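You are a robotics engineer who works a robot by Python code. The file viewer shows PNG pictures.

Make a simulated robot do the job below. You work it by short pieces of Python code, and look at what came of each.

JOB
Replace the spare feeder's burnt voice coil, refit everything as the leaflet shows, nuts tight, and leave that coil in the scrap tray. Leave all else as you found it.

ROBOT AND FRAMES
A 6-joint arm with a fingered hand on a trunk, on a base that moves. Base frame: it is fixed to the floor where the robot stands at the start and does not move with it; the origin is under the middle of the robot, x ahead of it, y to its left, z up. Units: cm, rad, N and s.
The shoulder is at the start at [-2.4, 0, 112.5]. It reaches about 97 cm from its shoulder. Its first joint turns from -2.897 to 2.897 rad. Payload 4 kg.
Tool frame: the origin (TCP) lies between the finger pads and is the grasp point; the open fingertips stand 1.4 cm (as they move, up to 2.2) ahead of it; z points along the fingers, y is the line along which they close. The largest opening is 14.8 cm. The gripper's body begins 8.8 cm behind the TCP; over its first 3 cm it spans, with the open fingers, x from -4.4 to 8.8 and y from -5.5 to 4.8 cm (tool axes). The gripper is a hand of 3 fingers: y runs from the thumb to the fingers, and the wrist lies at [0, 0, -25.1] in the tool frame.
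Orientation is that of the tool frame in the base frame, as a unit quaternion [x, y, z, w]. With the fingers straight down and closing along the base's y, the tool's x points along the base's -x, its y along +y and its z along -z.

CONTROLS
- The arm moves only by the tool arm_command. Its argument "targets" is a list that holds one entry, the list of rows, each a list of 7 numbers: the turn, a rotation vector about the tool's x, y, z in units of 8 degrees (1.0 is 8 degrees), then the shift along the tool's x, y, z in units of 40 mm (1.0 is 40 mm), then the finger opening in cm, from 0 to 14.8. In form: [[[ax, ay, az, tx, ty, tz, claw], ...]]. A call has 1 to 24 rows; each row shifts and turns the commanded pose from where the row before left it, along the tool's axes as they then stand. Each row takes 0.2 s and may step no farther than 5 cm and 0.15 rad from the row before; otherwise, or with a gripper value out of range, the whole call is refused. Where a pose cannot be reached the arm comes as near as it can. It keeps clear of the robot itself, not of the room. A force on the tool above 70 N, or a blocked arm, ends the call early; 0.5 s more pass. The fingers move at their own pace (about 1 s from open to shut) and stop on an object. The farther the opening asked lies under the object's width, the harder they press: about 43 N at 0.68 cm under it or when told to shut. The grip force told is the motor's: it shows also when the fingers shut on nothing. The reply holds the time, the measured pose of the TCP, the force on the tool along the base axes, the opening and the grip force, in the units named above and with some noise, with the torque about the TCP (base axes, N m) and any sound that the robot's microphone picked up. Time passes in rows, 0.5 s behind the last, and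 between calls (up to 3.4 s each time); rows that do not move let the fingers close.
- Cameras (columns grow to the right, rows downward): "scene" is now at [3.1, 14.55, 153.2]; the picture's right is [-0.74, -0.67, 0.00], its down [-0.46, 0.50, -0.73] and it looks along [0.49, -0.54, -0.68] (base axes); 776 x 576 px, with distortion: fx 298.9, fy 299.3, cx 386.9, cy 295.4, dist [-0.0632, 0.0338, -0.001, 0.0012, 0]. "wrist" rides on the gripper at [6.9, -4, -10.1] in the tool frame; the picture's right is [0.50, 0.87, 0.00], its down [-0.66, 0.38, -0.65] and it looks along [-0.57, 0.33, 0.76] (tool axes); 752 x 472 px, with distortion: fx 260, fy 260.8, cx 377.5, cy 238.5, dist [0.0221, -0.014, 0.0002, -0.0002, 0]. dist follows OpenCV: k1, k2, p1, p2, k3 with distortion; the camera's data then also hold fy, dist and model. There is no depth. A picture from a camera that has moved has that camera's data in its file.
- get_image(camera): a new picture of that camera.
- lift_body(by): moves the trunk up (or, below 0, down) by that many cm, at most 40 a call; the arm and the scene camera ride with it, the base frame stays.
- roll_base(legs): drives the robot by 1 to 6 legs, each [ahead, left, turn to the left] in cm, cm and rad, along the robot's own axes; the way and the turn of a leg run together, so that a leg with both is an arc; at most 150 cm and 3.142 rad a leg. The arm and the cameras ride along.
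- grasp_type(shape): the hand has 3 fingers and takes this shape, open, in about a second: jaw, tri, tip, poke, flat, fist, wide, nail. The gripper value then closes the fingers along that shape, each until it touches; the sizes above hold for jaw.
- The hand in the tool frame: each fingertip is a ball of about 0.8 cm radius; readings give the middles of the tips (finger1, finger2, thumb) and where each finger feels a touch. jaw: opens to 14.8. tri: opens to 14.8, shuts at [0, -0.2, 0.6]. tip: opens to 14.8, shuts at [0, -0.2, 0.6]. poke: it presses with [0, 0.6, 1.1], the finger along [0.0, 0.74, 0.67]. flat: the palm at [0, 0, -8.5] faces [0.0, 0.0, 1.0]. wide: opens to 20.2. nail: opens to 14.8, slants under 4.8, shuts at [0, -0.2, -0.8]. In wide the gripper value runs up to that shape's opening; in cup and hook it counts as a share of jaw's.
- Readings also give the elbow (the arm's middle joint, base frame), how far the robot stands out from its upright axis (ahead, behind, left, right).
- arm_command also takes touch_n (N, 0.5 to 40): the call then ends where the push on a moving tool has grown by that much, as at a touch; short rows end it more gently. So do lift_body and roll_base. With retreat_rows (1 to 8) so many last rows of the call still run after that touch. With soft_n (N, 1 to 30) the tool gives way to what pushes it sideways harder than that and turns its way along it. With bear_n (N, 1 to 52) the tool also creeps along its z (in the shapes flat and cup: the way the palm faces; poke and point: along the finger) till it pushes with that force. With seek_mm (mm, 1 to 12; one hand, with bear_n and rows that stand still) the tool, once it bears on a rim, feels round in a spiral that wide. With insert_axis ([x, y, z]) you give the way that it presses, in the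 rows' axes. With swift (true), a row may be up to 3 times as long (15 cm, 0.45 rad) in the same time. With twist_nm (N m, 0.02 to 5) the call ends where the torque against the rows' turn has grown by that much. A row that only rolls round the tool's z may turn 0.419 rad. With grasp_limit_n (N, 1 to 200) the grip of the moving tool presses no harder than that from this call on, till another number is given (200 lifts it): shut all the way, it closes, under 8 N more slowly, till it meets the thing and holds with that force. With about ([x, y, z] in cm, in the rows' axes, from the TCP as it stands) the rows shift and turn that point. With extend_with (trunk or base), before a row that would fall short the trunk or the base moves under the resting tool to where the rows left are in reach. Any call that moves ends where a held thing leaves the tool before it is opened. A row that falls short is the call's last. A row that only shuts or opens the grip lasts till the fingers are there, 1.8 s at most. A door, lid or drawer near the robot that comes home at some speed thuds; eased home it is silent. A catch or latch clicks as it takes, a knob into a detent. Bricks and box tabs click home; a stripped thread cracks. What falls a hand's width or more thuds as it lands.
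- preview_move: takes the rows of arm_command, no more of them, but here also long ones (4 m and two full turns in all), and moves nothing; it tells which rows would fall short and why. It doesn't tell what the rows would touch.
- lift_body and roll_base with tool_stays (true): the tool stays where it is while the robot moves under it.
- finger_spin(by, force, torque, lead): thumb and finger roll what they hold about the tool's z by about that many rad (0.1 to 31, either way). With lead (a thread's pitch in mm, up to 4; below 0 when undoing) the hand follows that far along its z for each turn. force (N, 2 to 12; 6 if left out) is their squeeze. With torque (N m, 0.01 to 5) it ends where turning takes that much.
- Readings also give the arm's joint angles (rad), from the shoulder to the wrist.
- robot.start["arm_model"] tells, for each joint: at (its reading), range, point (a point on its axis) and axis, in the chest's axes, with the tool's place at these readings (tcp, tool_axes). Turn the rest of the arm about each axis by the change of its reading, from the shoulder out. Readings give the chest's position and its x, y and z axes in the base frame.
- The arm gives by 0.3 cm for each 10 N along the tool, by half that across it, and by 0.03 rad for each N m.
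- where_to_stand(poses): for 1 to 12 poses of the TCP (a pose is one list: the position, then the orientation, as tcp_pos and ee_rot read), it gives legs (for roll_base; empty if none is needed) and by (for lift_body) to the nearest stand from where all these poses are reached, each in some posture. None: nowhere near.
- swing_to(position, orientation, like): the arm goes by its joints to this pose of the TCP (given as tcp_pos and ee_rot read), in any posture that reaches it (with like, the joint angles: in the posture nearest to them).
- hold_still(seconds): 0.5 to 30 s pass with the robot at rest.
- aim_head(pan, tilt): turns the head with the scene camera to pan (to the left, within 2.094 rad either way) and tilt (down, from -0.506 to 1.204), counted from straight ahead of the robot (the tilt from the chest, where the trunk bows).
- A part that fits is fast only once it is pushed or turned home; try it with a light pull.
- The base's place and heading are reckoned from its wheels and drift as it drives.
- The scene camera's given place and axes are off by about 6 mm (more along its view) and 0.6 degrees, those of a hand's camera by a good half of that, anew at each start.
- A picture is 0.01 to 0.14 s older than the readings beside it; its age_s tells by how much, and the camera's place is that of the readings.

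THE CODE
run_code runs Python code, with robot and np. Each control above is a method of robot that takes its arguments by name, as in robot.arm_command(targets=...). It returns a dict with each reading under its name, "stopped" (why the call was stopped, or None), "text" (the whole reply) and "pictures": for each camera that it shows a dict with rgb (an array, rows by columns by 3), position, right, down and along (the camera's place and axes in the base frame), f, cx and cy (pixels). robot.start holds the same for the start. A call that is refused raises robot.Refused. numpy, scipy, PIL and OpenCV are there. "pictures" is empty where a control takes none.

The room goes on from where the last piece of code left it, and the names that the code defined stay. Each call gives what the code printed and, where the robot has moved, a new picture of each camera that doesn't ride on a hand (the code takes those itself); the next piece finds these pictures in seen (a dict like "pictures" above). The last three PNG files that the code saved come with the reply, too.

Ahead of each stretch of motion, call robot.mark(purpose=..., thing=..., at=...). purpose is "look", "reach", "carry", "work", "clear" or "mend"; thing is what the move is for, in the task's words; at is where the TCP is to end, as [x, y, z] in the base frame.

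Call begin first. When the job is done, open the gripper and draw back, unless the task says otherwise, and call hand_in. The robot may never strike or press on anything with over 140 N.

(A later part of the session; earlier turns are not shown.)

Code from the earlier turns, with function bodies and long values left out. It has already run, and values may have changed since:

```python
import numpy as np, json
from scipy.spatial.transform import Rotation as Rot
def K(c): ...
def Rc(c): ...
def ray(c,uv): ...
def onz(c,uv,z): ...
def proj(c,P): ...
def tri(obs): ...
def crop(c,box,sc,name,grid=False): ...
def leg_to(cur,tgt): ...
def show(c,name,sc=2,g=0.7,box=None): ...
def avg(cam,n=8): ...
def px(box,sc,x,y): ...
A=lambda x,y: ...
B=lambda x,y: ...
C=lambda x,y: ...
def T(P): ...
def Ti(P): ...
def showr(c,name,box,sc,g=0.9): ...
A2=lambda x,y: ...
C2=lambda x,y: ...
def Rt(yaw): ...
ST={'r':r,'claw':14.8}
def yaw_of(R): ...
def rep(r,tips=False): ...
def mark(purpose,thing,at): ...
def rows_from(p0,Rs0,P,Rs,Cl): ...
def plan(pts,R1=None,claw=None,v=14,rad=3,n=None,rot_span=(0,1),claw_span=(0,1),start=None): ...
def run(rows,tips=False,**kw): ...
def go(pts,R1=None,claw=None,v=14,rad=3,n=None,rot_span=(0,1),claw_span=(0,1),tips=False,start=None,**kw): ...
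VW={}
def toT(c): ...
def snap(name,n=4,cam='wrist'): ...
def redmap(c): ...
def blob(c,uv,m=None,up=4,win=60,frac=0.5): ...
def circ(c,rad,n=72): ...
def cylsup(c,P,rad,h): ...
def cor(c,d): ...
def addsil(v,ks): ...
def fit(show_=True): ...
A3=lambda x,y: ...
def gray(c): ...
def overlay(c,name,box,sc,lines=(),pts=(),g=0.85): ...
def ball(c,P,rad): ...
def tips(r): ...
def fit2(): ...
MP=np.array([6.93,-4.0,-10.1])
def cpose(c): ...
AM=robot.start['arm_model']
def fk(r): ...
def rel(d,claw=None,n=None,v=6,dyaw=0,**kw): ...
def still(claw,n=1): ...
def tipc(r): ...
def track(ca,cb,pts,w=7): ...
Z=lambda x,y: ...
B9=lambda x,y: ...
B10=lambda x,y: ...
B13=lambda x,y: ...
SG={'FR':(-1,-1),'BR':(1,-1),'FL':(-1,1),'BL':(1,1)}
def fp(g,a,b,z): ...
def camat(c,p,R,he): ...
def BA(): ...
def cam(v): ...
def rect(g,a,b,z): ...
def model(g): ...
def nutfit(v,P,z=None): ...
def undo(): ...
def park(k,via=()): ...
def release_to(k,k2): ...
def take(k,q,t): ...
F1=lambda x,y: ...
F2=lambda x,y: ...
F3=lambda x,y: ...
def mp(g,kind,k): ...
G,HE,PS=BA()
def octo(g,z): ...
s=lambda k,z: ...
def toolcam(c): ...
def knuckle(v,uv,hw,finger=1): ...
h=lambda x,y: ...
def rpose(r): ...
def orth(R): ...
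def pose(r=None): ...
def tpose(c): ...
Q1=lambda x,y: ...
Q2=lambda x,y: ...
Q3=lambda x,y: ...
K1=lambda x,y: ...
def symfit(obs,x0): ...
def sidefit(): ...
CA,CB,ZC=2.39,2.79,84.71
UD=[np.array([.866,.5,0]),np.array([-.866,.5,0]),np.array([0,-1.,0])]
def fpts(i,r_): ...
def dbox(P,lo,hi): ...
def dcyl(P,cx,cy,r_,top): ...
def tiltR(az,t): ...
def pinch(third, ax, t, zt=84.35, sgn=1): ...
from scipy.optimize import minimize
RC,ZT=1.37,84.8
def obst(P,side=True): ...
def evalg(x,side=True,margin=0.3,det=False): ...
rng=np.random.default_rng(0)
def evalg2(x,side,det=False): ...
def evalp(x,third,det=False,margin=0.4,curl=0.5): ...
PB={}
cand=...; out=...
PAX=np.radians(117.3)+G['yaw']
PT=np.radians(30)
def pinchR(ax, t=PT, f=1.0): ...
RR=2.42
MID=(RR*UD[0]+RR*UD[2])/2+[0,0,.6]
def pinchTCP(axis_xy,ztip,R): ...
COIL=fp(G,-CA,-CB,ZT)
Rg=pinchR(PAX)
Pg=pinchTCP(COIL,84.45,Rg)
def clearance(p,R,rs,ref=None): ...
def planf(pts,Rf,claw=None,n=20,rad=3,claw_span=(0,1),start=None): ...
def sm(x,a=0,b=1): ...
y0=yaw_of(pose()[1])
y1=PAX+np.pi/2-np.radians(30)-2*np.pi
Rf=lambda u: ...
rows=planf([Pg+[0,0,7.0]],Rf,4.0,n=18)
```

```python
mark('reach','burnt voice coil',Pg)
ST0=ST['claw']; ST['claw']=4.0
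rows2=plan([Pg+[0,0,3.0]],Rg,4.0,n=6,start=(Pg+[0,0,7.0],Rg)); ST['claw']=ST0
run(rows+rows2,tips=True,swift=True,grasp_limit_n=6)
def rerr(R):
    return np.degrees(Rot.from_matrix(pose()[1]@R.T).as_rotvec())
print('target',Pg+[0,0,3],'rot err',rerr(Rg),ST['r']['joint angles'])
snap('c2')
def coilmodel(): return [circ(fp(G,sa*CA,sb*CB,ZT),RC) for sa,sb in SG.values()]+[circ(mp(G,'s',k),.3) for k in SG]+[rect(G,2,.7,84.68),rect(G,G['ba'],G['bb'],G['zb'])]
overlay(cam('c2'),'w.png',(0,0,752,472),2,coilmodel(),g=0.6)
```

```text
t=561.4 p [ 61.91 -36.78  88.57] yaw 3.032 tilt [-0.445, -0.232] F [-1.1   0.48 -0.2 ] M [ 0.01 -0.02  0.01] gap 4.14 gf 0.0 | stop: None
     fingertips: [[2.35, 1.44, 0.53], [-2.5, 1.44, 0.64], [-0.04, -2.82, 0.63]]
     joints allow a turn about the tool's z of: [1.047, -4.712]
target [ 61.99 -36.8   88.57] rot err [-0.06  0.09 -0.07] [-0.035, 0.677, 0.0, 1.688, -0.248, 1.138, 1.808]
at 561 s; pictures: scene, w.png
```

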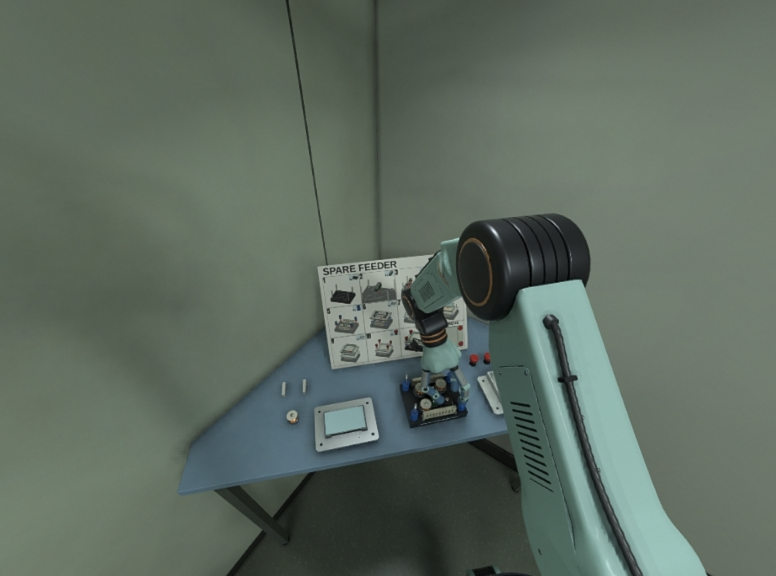

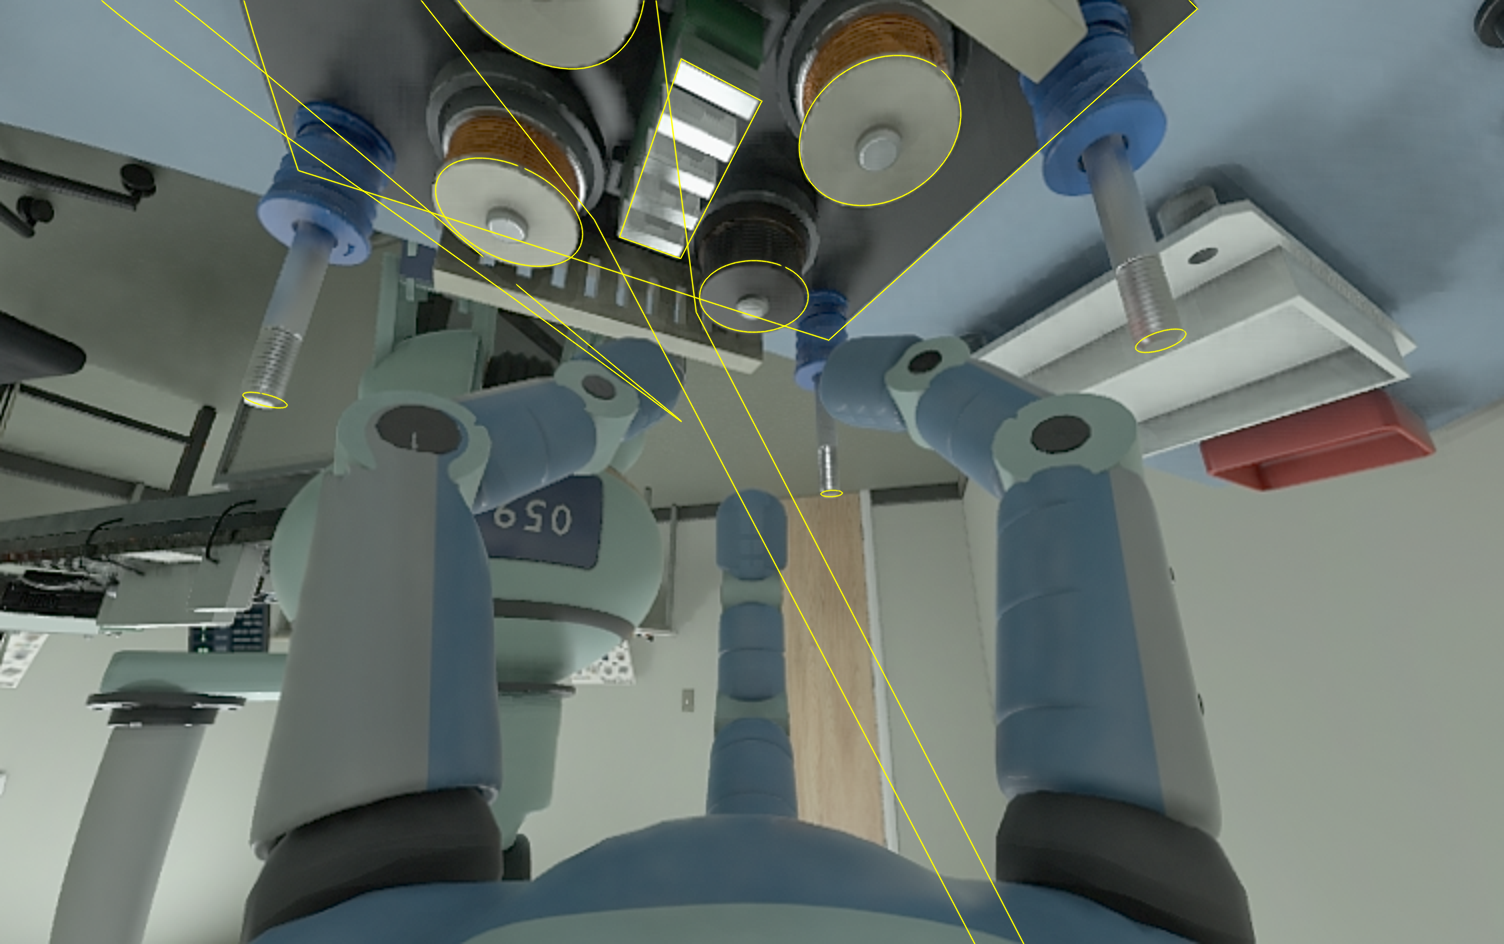

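```python
L=[circ(fp(G,sa*CA,sb*CB,z),r_) for sa,sb in [(-1,-1),(-1,1),(1,-1)] for r_,z in [(RC,ZT),(1.75,83.0),(1.45,83.0)]]+[[fp(G,-4.39,-4.22,84.96),fp(G,-4.39,4.22,84.96),fp(G,-5.25,4.22,84.96),fp(G,-5.25,-4.22,84.96),fp(G,-4.39,-4.22,84.96)]]
overlay(cam('c2'),'a.png',(205,0,495,195),5,L,g=0.5)
show(VW['c2'],'b.png',sc=5,g=0.5,box=(205,0,495,195))
go([Pg],Rg,4.0,n=9,touch_n=2,tips=True)
p,R=pose(); print('err',p-Pg,rerr(Rg),clearance(p,R,np.linalg.norm(np.array(ST['r']['fingertips'])[:,:2],axis=1)))
snap('c3'); overlay(cam('c3'),'w.png',(230,60,530,300),5,L,g=0.55)
```

```text
t=563.5 p [ 62.04 -36.84  85.61] yaw 3.028 tilt [-0.446, -0.231] F [ 0.26 -0.32  0.4 ] M [-0.03 -0.01  0.02] gap 4.14 gf 0.1 | stop: None
     fingertips: [[2.35, 1.44, 0.53], [-2.5, 1.44, 0.64], [-0.04, -2.82, 0.63]]
     joints allow a turn about the tool's z of: [1.047, -4.712]
err [ 0.04 -0.04  0.03] [-0.11  0.09 -0.27] {'fins': 0.17, 'board': 0.45, 'FL': 0.34, 'stud2': 0.27, 'ring': 0.72, 'side': 0.28, 'coil': 0.22}
at 564 s; pictures: scene, a.png, b.png, w.png
```

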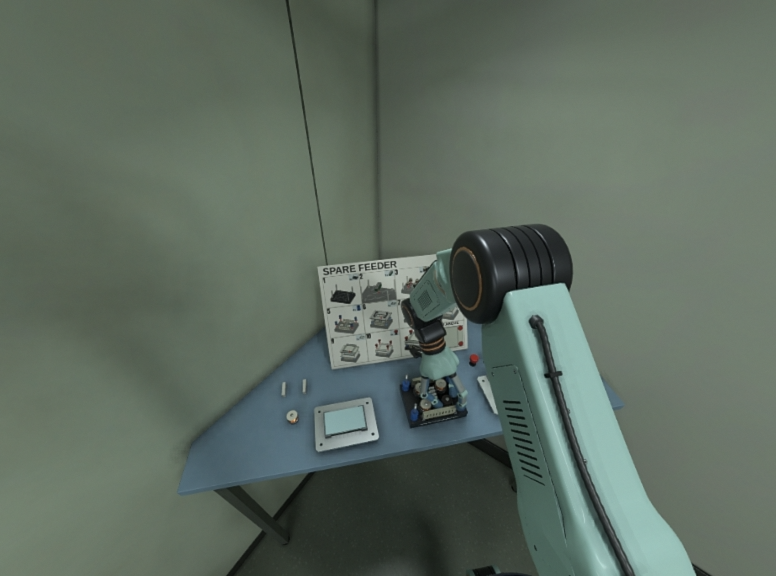

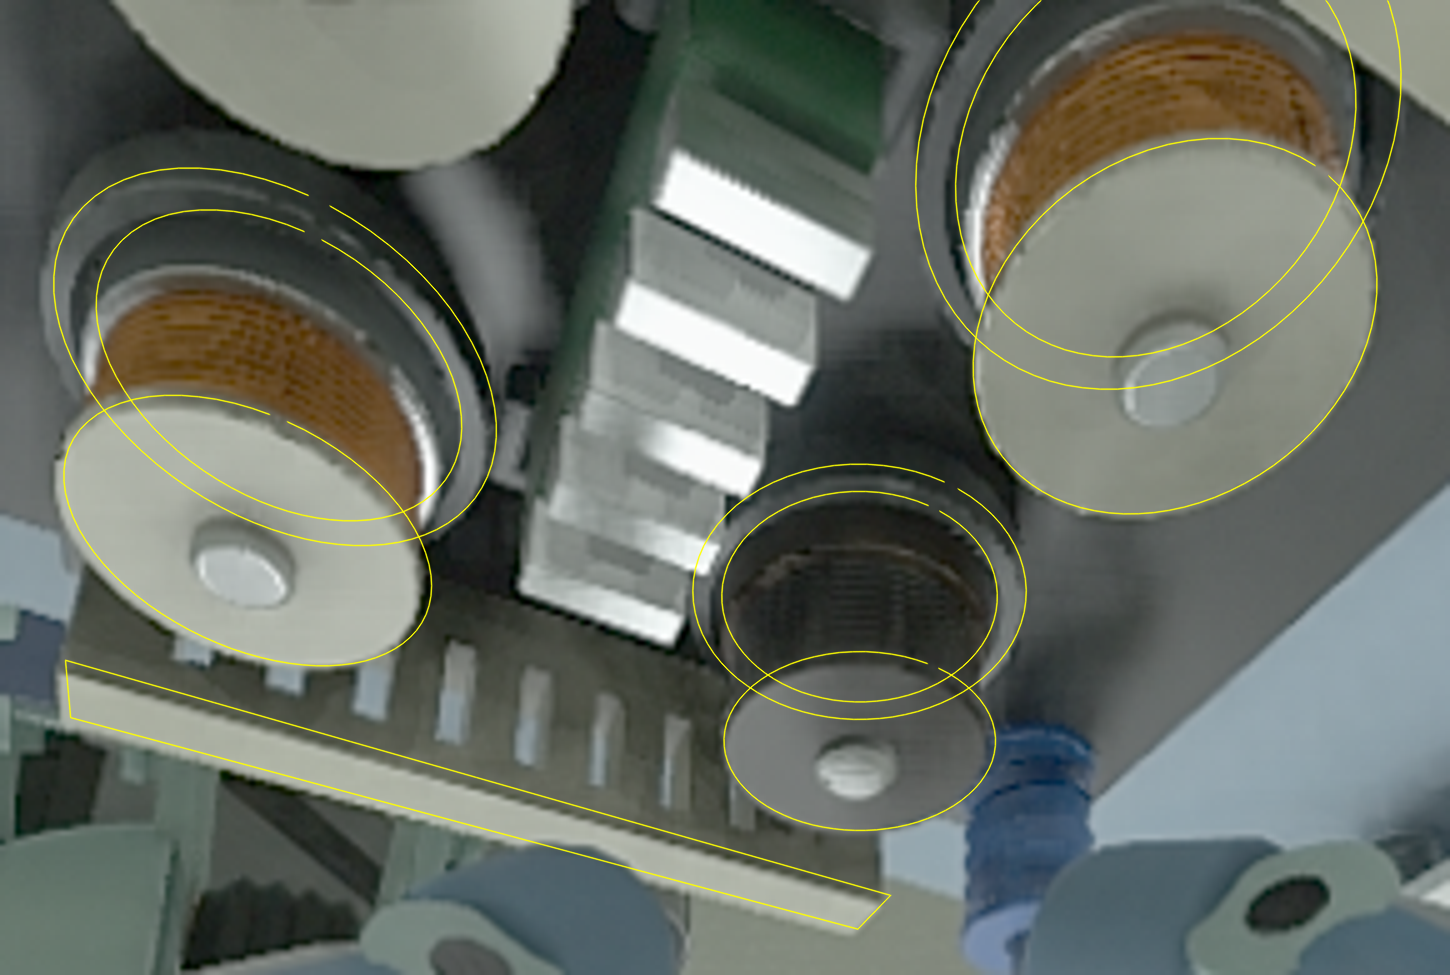

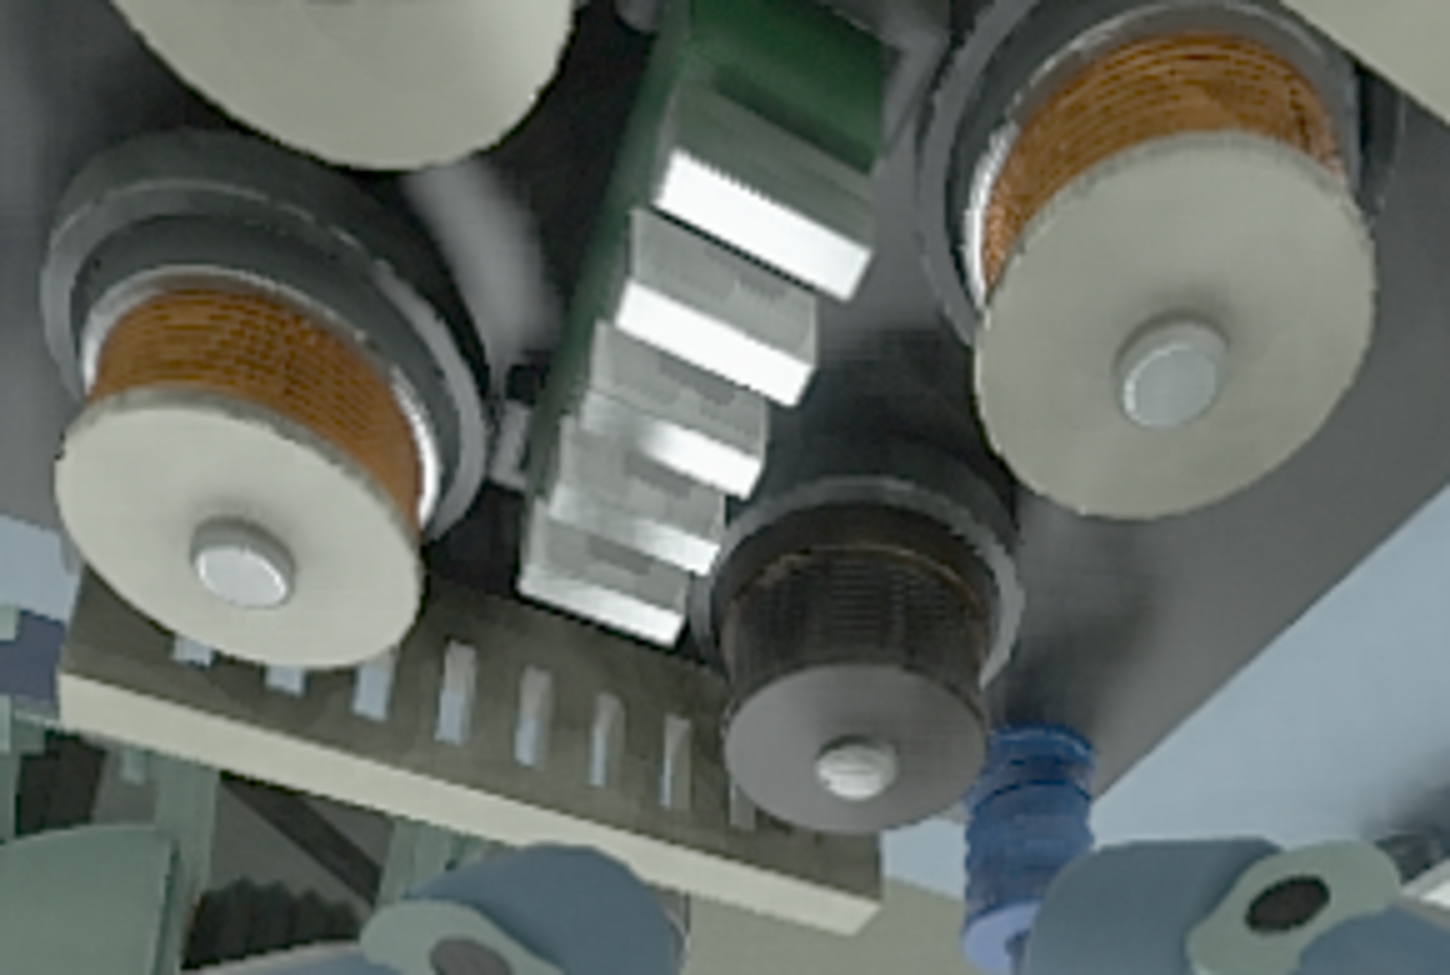

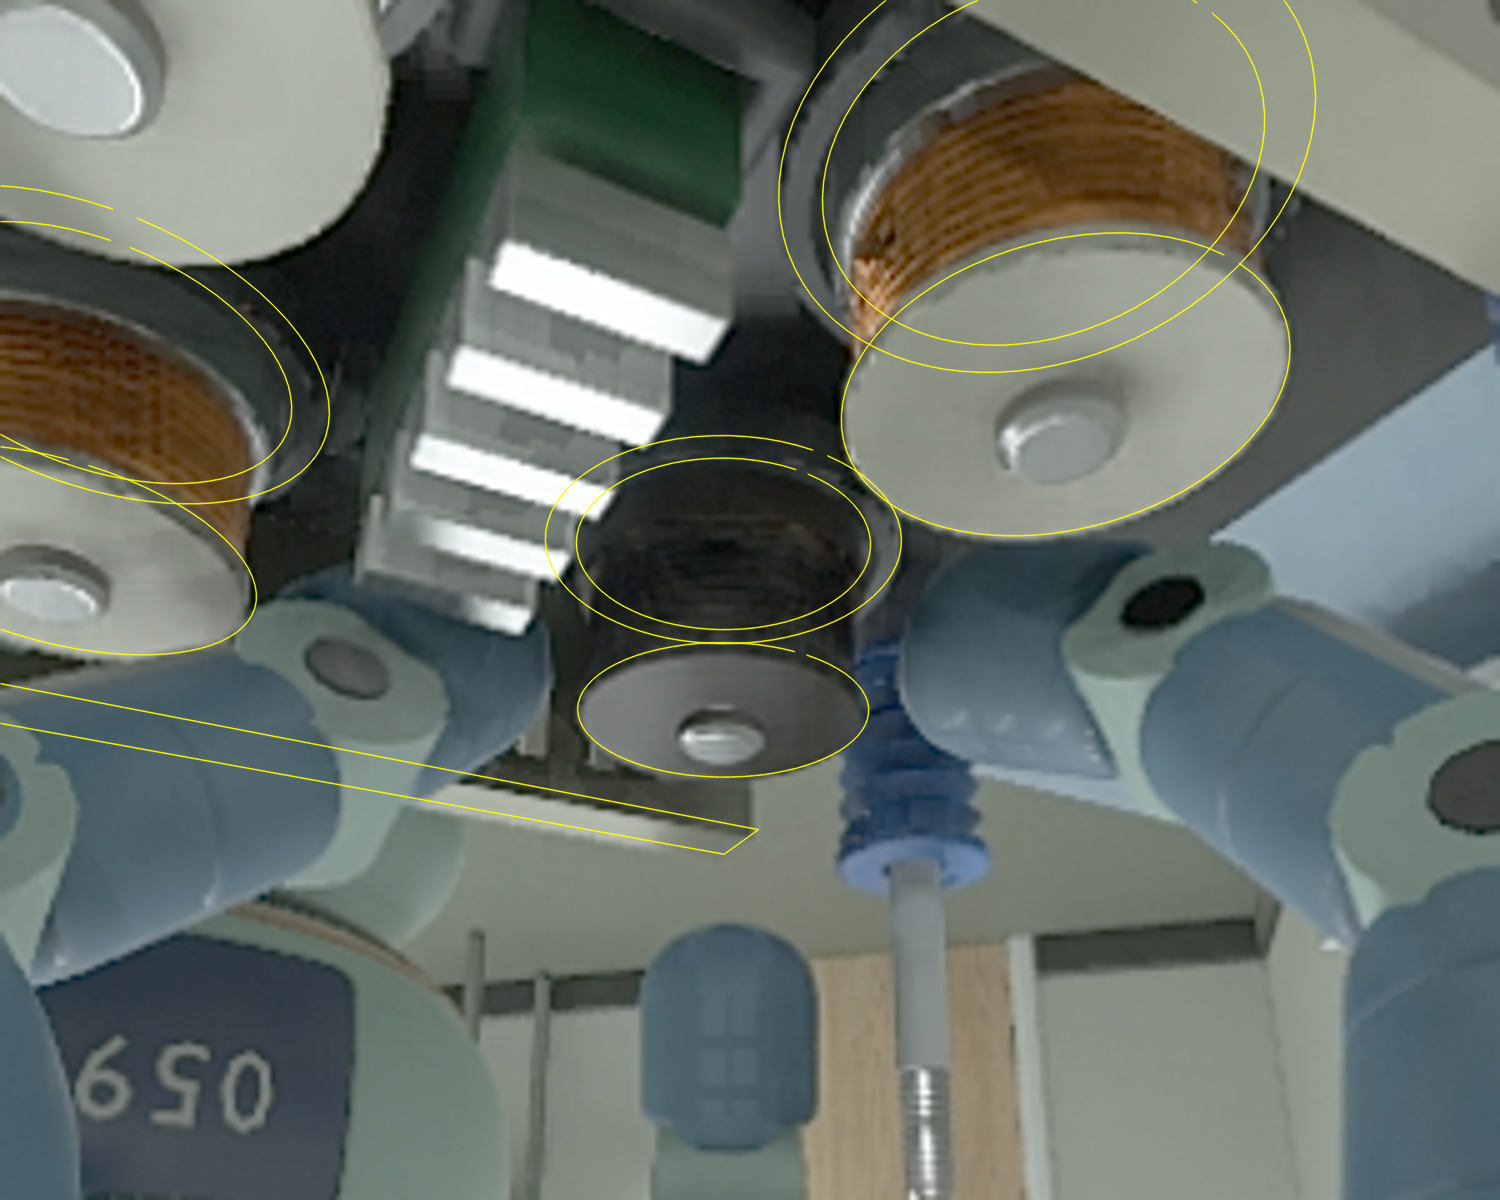

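```python
run([[0,0,0,0,0,0,c] for c in (3.6,3.25,2.9,2.9,2.9)],tips=True,grasp_limit_n=5)
def tipinfo(ref=None):
    r=ST['r']; p,R=pose(); o=np.r_[(COIL if ref is None else ref)[:2],0]
    print('tips',(tips(r)-o).round(2).tolist(),'r',np.linalg.norm(np.array(r['fingertips'])[:,:2],axis=1))
    if r.get('touch'): print('touch',[None if t is None else (p+R@np.array(t)-o).round(2).tolist() for t in r['touch']])
tipinfo()
snap('c4'); overlay(cam('c4'),'w.png',(270,110,490,300),6,L[:3],g=0.55)
```

```text
t=565.4 p [ 62.04 -36.84  85.6 ] yaw 3.028 tilt [-0.446, -0.231] F [-0.21  0.45 -0.2 ] M [-0.    0.01 -0.02] gap 2.85 gf 3.0 | stop: None
     mean force: [0.15, 0.01, -0.01]
     fingertips: [[1.86, 1.17, 0.44], [-1.18, 0.81, 0.4], [-0.05, -2.25, 0.56]]
     touch: [[1.46, 0.63, 0.5], -, [0.17, -1.79, 0.37]]
     joints allow a turn about the tool's z of: [1.047, -4.712]
tips [[0.87, -1.8, 84.71], [-1.84, -1.14, 85.97], [-0.93, 1.67, 84.57]] r [2.2  1.43 2.25]
touch [[0.48, -1.25, 84.69], None, [-0.65, 1.25, 84.76]]
at 565 s; pictures: scene, w.png
```

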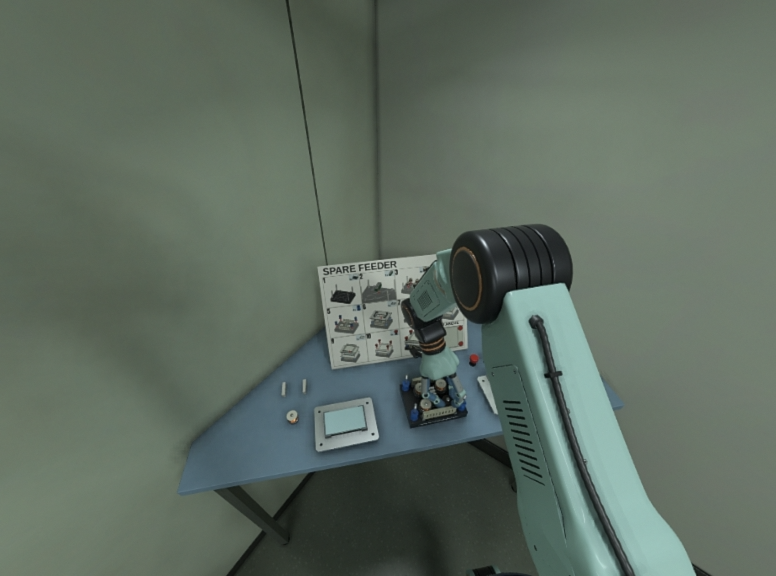

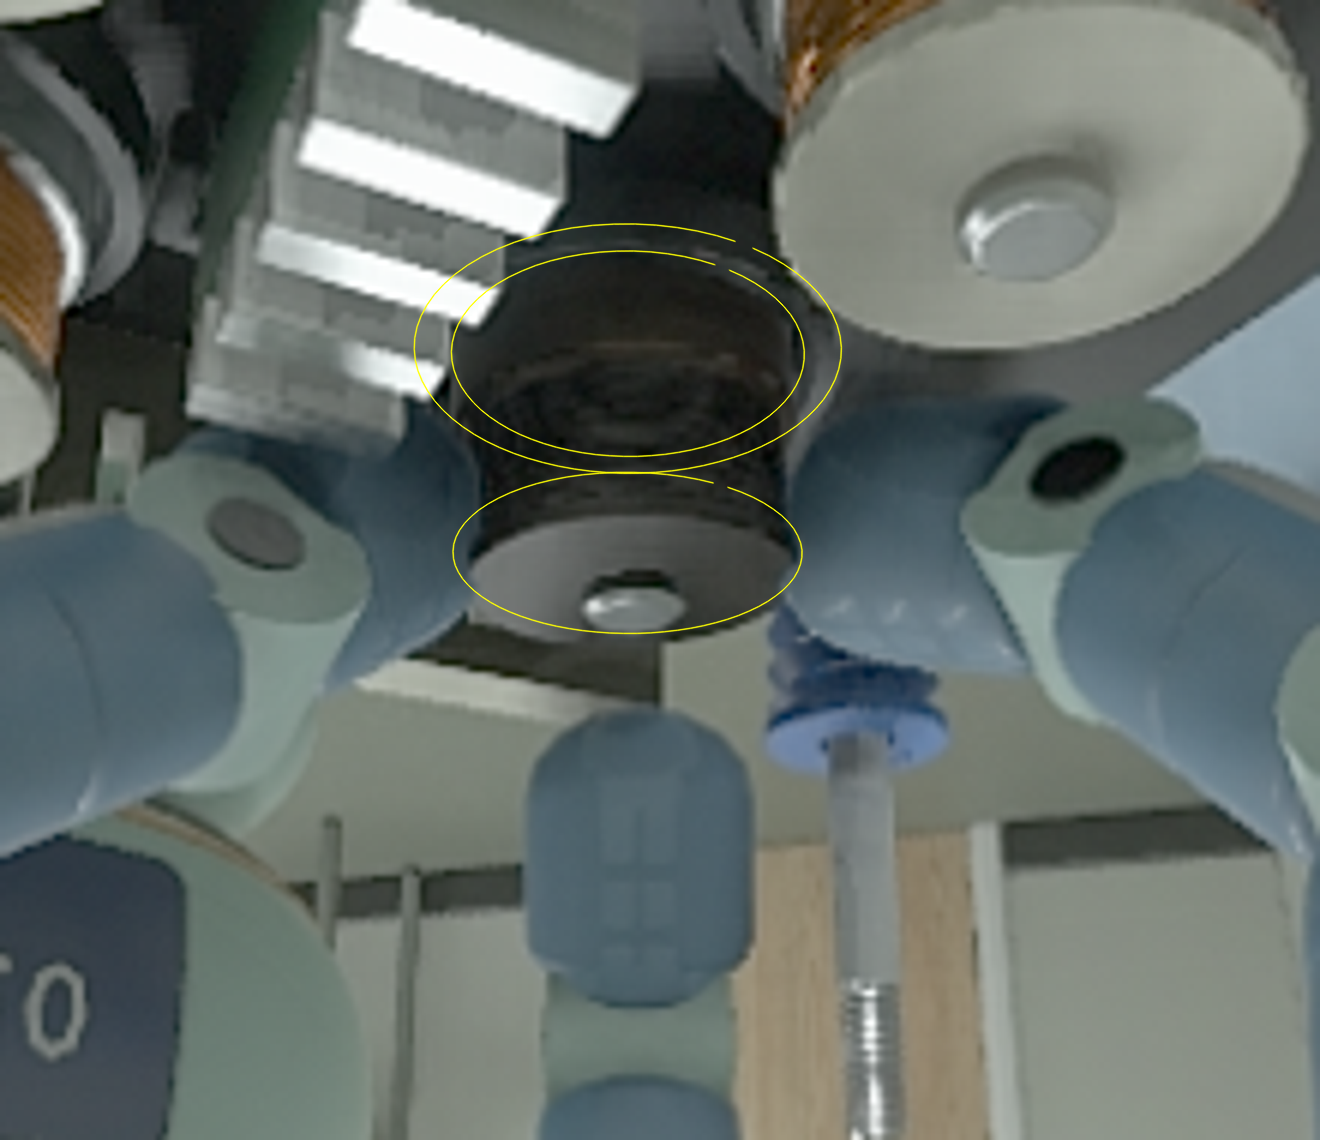

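```python
mark('carry','burnt voice coil',[63.5,-76,85])
r=rel([0,0,3.2],n=10,touch_n=3,tips=True); tipinfo()
snap('c5'); overlay(cam('c5'),'w.png',(250,60,510,300),5.5,[],g=0.5)
```

```text
t=567.3 p [ 62.04 -36.85  87.48] yaw 3.029 tilt [-0.445, -0.231] F [ 0.17 -0.14  0.1 ] M [ 0.01 -0.    0.  ] gap 2.75 gf 0.0 | stop: stopped in row 7: the held thing left the tool; the commanded pose is now the measured one
     fingertips: [[1.88, 1.11, 0.58], [-1.97, 1.06, 0.66], [0.07, -2.18, 0.62]]
     joints allow a turn about the tool's z of: [1.047, -4.712]
     stopped in row 7: the held thing left the tool; the commanded pose is now the measured one
tips [[0.82, -1.79, 86.44], [-2.66, -1.37, 88.03], [-0.86, 1.57, 86.36]] r [2.18 2.24 2.18]
at 567 s; pictures: scene, w.png
```

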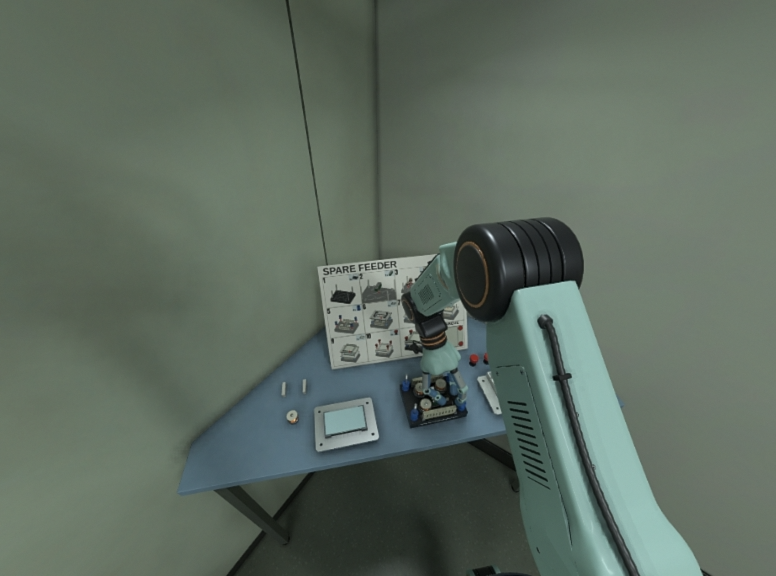

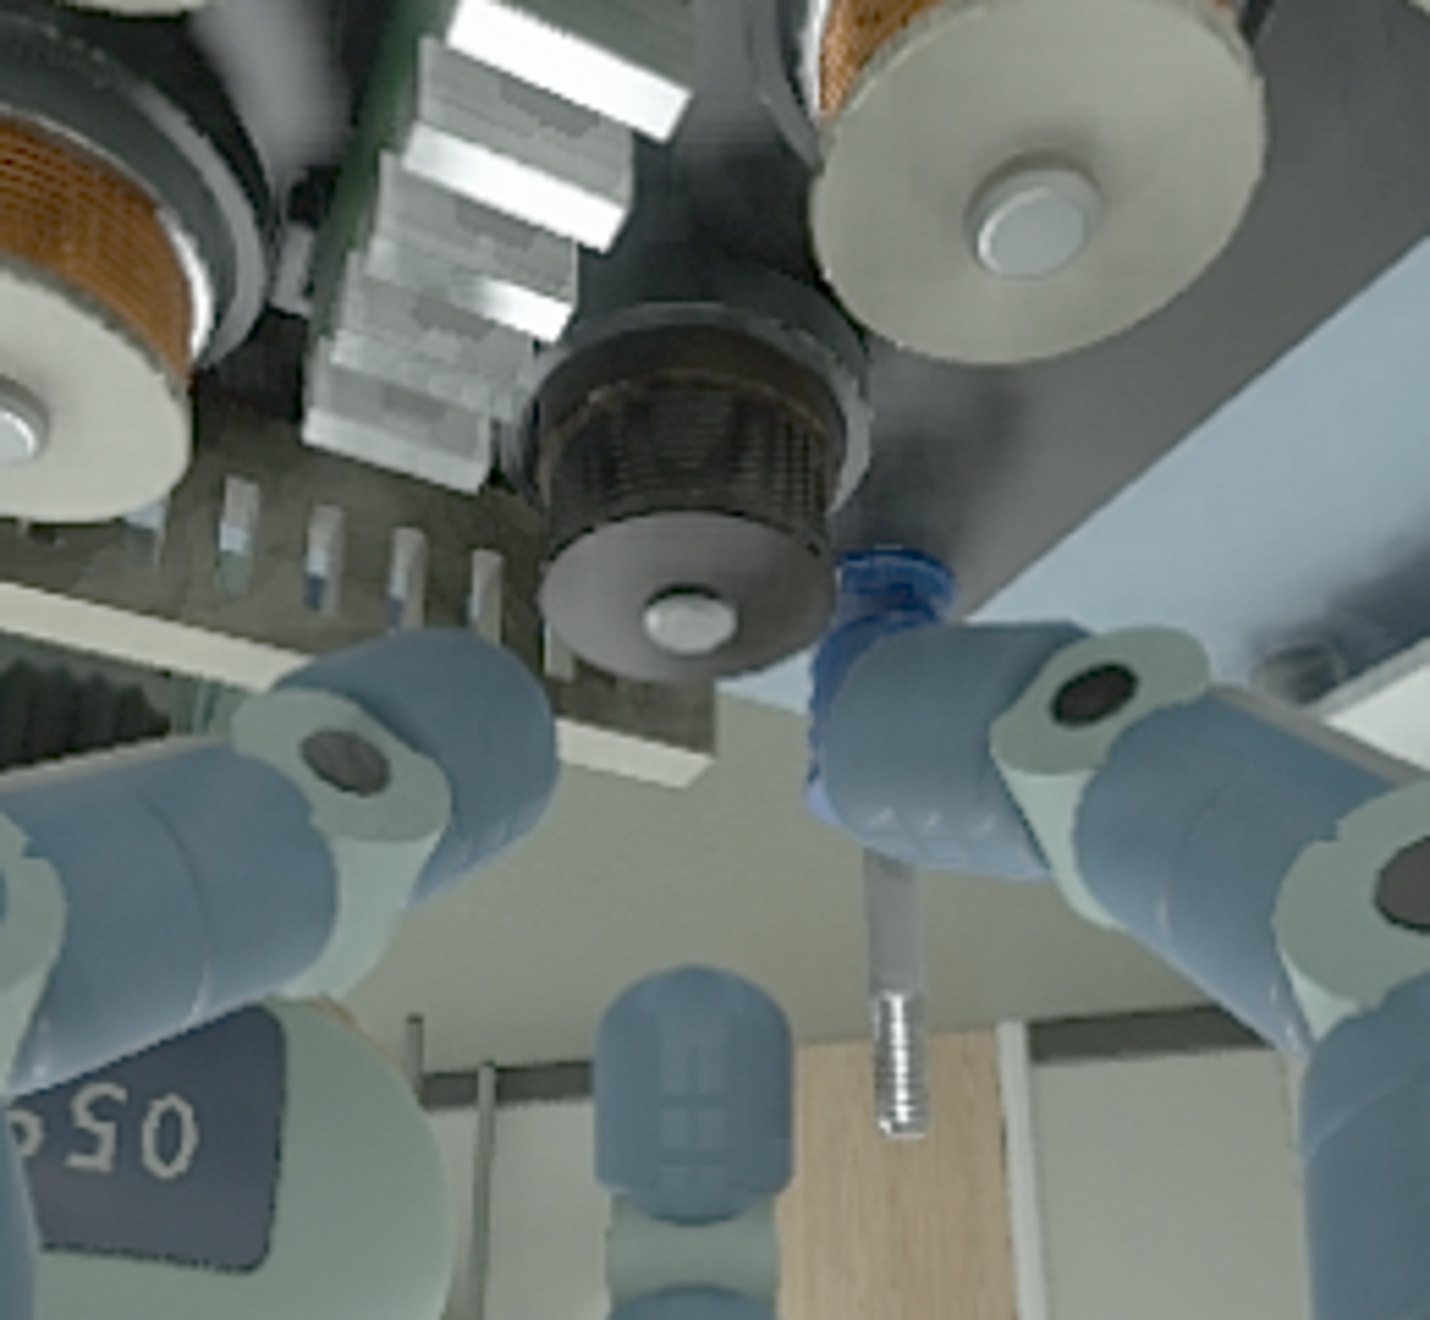

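```python
for zt in (84.25,84.1,83.95):
    best=[]
    for ax in np.arange(112,126,1.):
        for t in np.arange(24,44,2.):
            for roll in (-8,-4,0,4,8):
                R=tiltR(np.radians(ax)+np.pi,np.radians(roll))@pinchR(np.radians(ax),np.radians(t))
                mid=R@MID; thumbz=(R@(RR*UD[2]+[0,0,.6])-mid)[2]
                P_=pinchTCP(COIL,zt,R); a=clearance(P_,R,[2.72]*3); b=clearance(P_+[0.15,0.08,0],R,[2.3]*3)
                a.pop('coil',0); b.pop('coil',0)
                tip=R@(1.35*UD[1]+[0,0,.4])+P_+[0.15,0.08,0]-np.r_[COIL[:2],0]; f=obst(tip[None])['side']
                best.append((round(min(min(a.values()),min(b.values()),f+0.05),2),ax,t,roll,a,round(f,2)))
    best.sort(key=lambda z:-z[0]); print(zt); [print('  ',b) for b in best[:3]]
```

```text
84.25
   (0.13, np.float64(120.0), np.float64(32.0), 4, {'fins': 0.27, 'board': 0.55, 'BR': 0.56, 'FL': 0.4, 'spacer': 0.62, 'stud': 0.7, 'stud2': 0.22, 'sp2': 0.66, 'ring': 0.37, 'floor': 0.65, 'side': 0.13}, np.float64(0.11))
   (0.13, np.float64(120.0), np.float64(34.0), 4, {'fins': 0.22, 'board': 0.54, 'BR': 0.5, 'FL': 0.35, 'spacer': 0.7, 'stud': 0.66, 'stud2': 0.22, 'sp2': 0.56, 'ring': 0.37, 'floor': 0.64, 'side': 0.13}, np.float64(0.2))
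   (0.12, np.float64(119.0), np.float64(32.0), 4, {'fins': 0.22, 'board': 0.52, 'BR': 0.64, 'FL': 0.39, 'spacer': 0.66, 'stud': 0.76, 'stud2': 0.17, 'sp2': 0.65, 'ring': 0.37, 'floor': 0.65, 'side': 0.17}, np.float64(0.1))
84.1
   (0.09, np.float64(121.0), np.float64(34.0), 8, {'fins': 0.26, 'board': 0.58, 'BR': 0.31, 'FL': 0.46, 'spacer': 0.44, 'stud': 0.25, 'stud2': 0.11, 'sp2': 0.19, 'ring': 0.1, 'floor': 0.33, 'side': 0.1}, np.float64(0.1))
   (0.09, np.float64(121.0), np.float64(36.0), 8, {'fins': 0.22, 'board': 0.57, 'BR': 0.26, 'FL': 0.4, 'spacer': 0.52, 'stud': 0.21, 'stud2': 0.14, 'sp2': 0.11, 'ring': 0.09, 'floor': 0.32, 'side': 0.1}, np.float64(0.19))
   (0.07, np.float64(121.0), np.float64(34.0), 4, {'fins': 0.2, 'board': 0.5, 'BR': 0.36, 'FL': 0.24, 'spacer': 0.55, 'stud': 0.58, 'stud2': 0.29, 'sp2': 0.47, 'ring': 0.24, 'floor': 0.49, 'side': 0.09}, np.float64(0.08))
83.95
   (np.float64(0.02), np.float64(122.0), np.float64(34.0), 4, {'fins': 0.16, 'board': 0.45, 'BR': 0.22, 'FL': 0.13, 'spacer': 0.4, 'stud': 0.52, 'stud2': 0.36, 'sp2': 0.4, 'ring': 0.12, 'floor': 0.34, 'side': 0.06}, np.float64(-0.03))
   (0.01, np.float64(123.0), np.float64(34.0), 4, {'fins': 0.21, 'board': 0.49, 'BR': 0.15, 'FL': 0.14, 'spacer': 0.36, 'stud': 0.46, 'stud2': 0.45, 'sp2': 0.43, 'ring': 0.12, 'floor': 0.34, 'side': 0.02}, np.float64(-0.02))
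   (0.0, np.float64(121.0), np.float64(34.0), 4, {'fins': 0.11, 'board': 0.41, 'BR': 0.3, 'FL': 0.13, 'spacer': 0.45, 'stud': 0.58, 'stud2': 0.29, 'sp2': 0.38, 'ring': 0.12, 'floor': 0.34, 'side': 0.09}, np.float64(-0.04))
at 567 s; pictures: none, as the robot has not moved
```

```python
def pinchR2(ax,t=np.radians(32),roll=np.radians(2)): return tiltR(ax+np.pi,roll)@pinchR(ax,t)
PAX=np.radians(119)+G['yaw']; Rg=pinchR2(PAX); RR=2.37; MID=(RR*UD[0]+RR*UD[2])/2+[0,0,.6]
Pg=pinchTCP(COIL,84.17,Rg); print(Pg,clearance(Pg,Rg,[2.72]*3))
LEAN=np.array([np.cos(PAX-np.pi/2),np.sin(PAX-np.pi/2),0])
mark('mend','burnt voice coil',Pg)
p,R=pose()
rows=plan([Pg+[0,0,1.9]],Rg,3.9,n=3,claw_span=(0,.3)); ST['claw']=3.9
rows+=plan([Pg],Rg,3.9,n=7,start=(Pg+[0,0,1.9],Rg))
run(rows,tips=True,touch_n=2)
p,R=pose(); print('err',p-Pg,rerr(Rg)); tipinfo(); snap('c6')
if not ST['r']['stopped']:
    d=R.T@(0.16*LEAN+[0,0,-0.06])/4
    run([[0,0,0,0,0,0,3.5],[0,0,0,*(d/3),3.1],[0,0,0,*(d/3),2.7],[0,0,0,*(d/3),2.4]]+still(2.4,4),tips=True,grasp_limit_n=4); tipinfo()
    snap('c7'); overlay(cam('c7'),'w.png',(270,110,490,300),6,L[:3],g=0.55)
```

```text
[ 62.08 -36.83  85.31] {'fins': 0.13, 'board': 0.43, 'BR': 0.6, 'FL': 0.21, 'spacer': 0.65, 'stud2': 0.28, 'sp2': 0.74, 'ring': 0.36, 'floor': 0.64, 'side': 0.18, 'coil': 0.19}
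t=569.5 p [ 62.13 -36.87  85.31] yaw 3.066 tilt [-0.473, -0.233] F [-0.16 -0.84 -0.2 ] M [0.01 0.   0.02] gap 3.68 gf 0.0 | stop: None
     fingertips: [[2.39, 1.43, 0.52], [-2.33, 1.36, 0.65], [-0.01, -2.77, 0.73]]
     joints allow a turn about the tool's z of: [1.222, -4.712]
err [ 0.06 -0.04  0.01] [-0.07 -0.28 -0.16]
tips [[1.41, -2.08, 84.08], [-2.81, -1.72, 86.18], [-1.03, 2.11, 84.04]] r [2.79 2.7  2.77]
t=571.7 p [ 62.27 -36.74  85.32] yaw 3.065 tilt [-0.473, -0.232] F [ 0.22 -0.01  0.4 ] M [-0.02  0.   -0.03] gap 3.12 gf 3.5 | stop: None
     mean force: [-0.3, 0.32, 0.7]
     fingertips: [[1.91, 1.13, 0.48], [-1.72, 0.87, 0.43], [-0.03, -2.16, 0.48]]
     touch: [[1.52, 0.65, 0.41], [-1.47, 0.9, 1.25], [0.2, -1.57, 0.29]]
     joints allow a turn about the tool's z of: [1.222, -4.712]
tips [[1.13, -1.62, 84.27], [-2.05, -1.11, 85.97], [-0.75, 1.7, 84.41]] r [2.22 1.93 2.16]
touch [[0.79, -1.11, 84.4], [-2.22, -1.35, 85.16], [-0.43, 1.16, 84.6]]
at 572 s; pictures: scene, w.png
```

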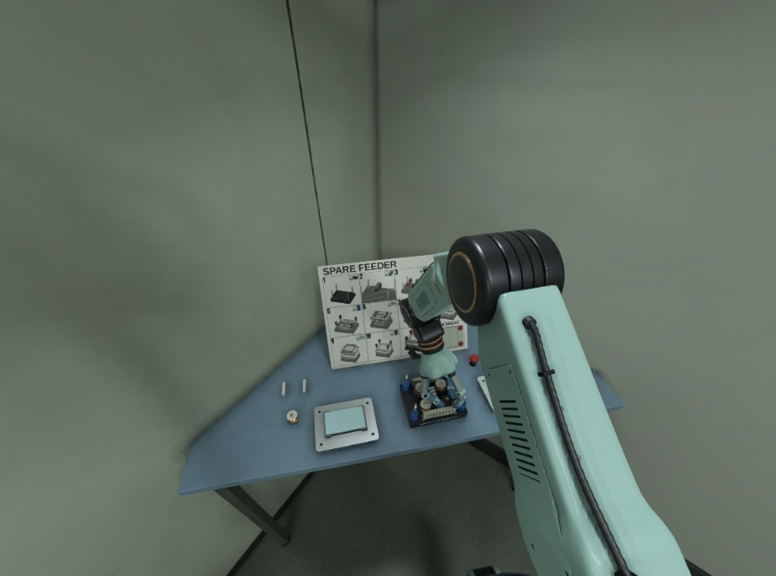

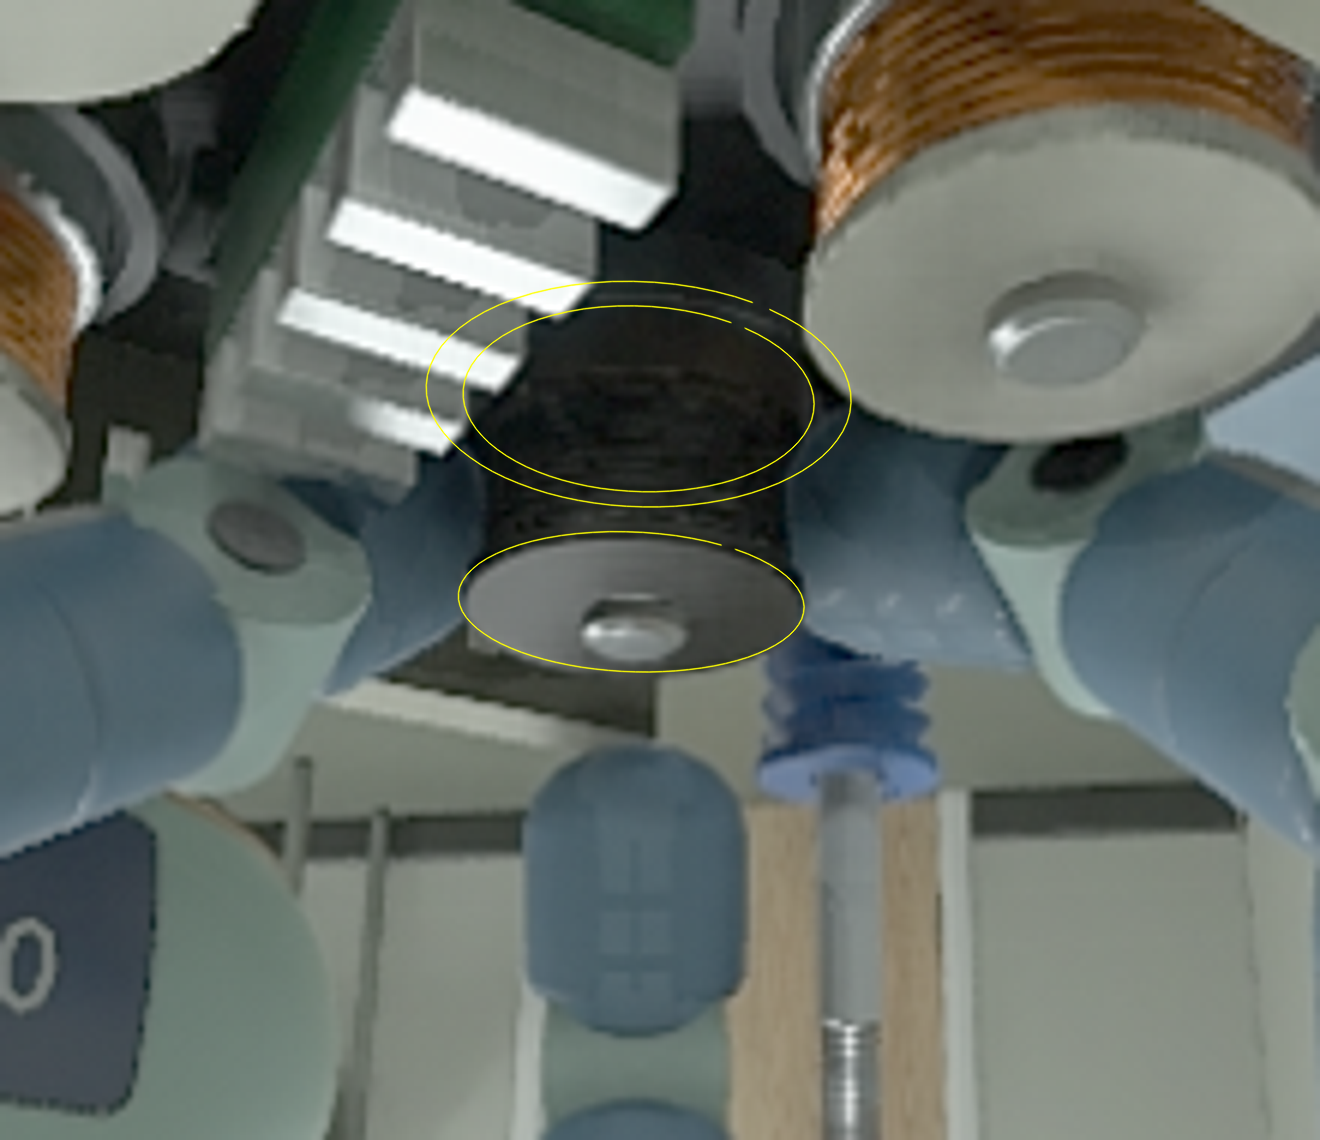

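```python
mark('carry','burnt voice coil',[63.5,-76,85])
COILPICK=pose()
r=rel([0,0,1.6],n=8,touch_n=3,tips=True); tipinfo()
snap('c8'); overlay(cam('c8'),'w.png',(260,90,500,300),6,[],g=0.5)
```

```text
t=573.8 p [ 62.28 -36.74  86.83] yaw 3.065 tilt [-0.474, -0.232] F [ 0.25  0.66 -1.3 ] M [-0.    0.01  0.04] gap 2.93 gf 3.8 | stop: None
     fingertips: [[1.76, 1.11, 0.57], [-1.4, 0.84, 0.27], [0.0, -2.09, 0.5]]
     touch: [[1.49, 0.59, 0.41], -, [0.15, -1.61, 0.24]]
     joints allow a turn about the tool's z of: [1.222, -4.712]
tips [[0.95, -1.61, 85.78], [-1.7, -1.07, 87.46], [-0.73, 1.63, 85.91]] r [2.08 1.63 2.09]
touch [[0.77, -1.05, 85.92], None, [-0.45, 1.21, 86.18]]
at 574 s; pictures: scene, w.png
```

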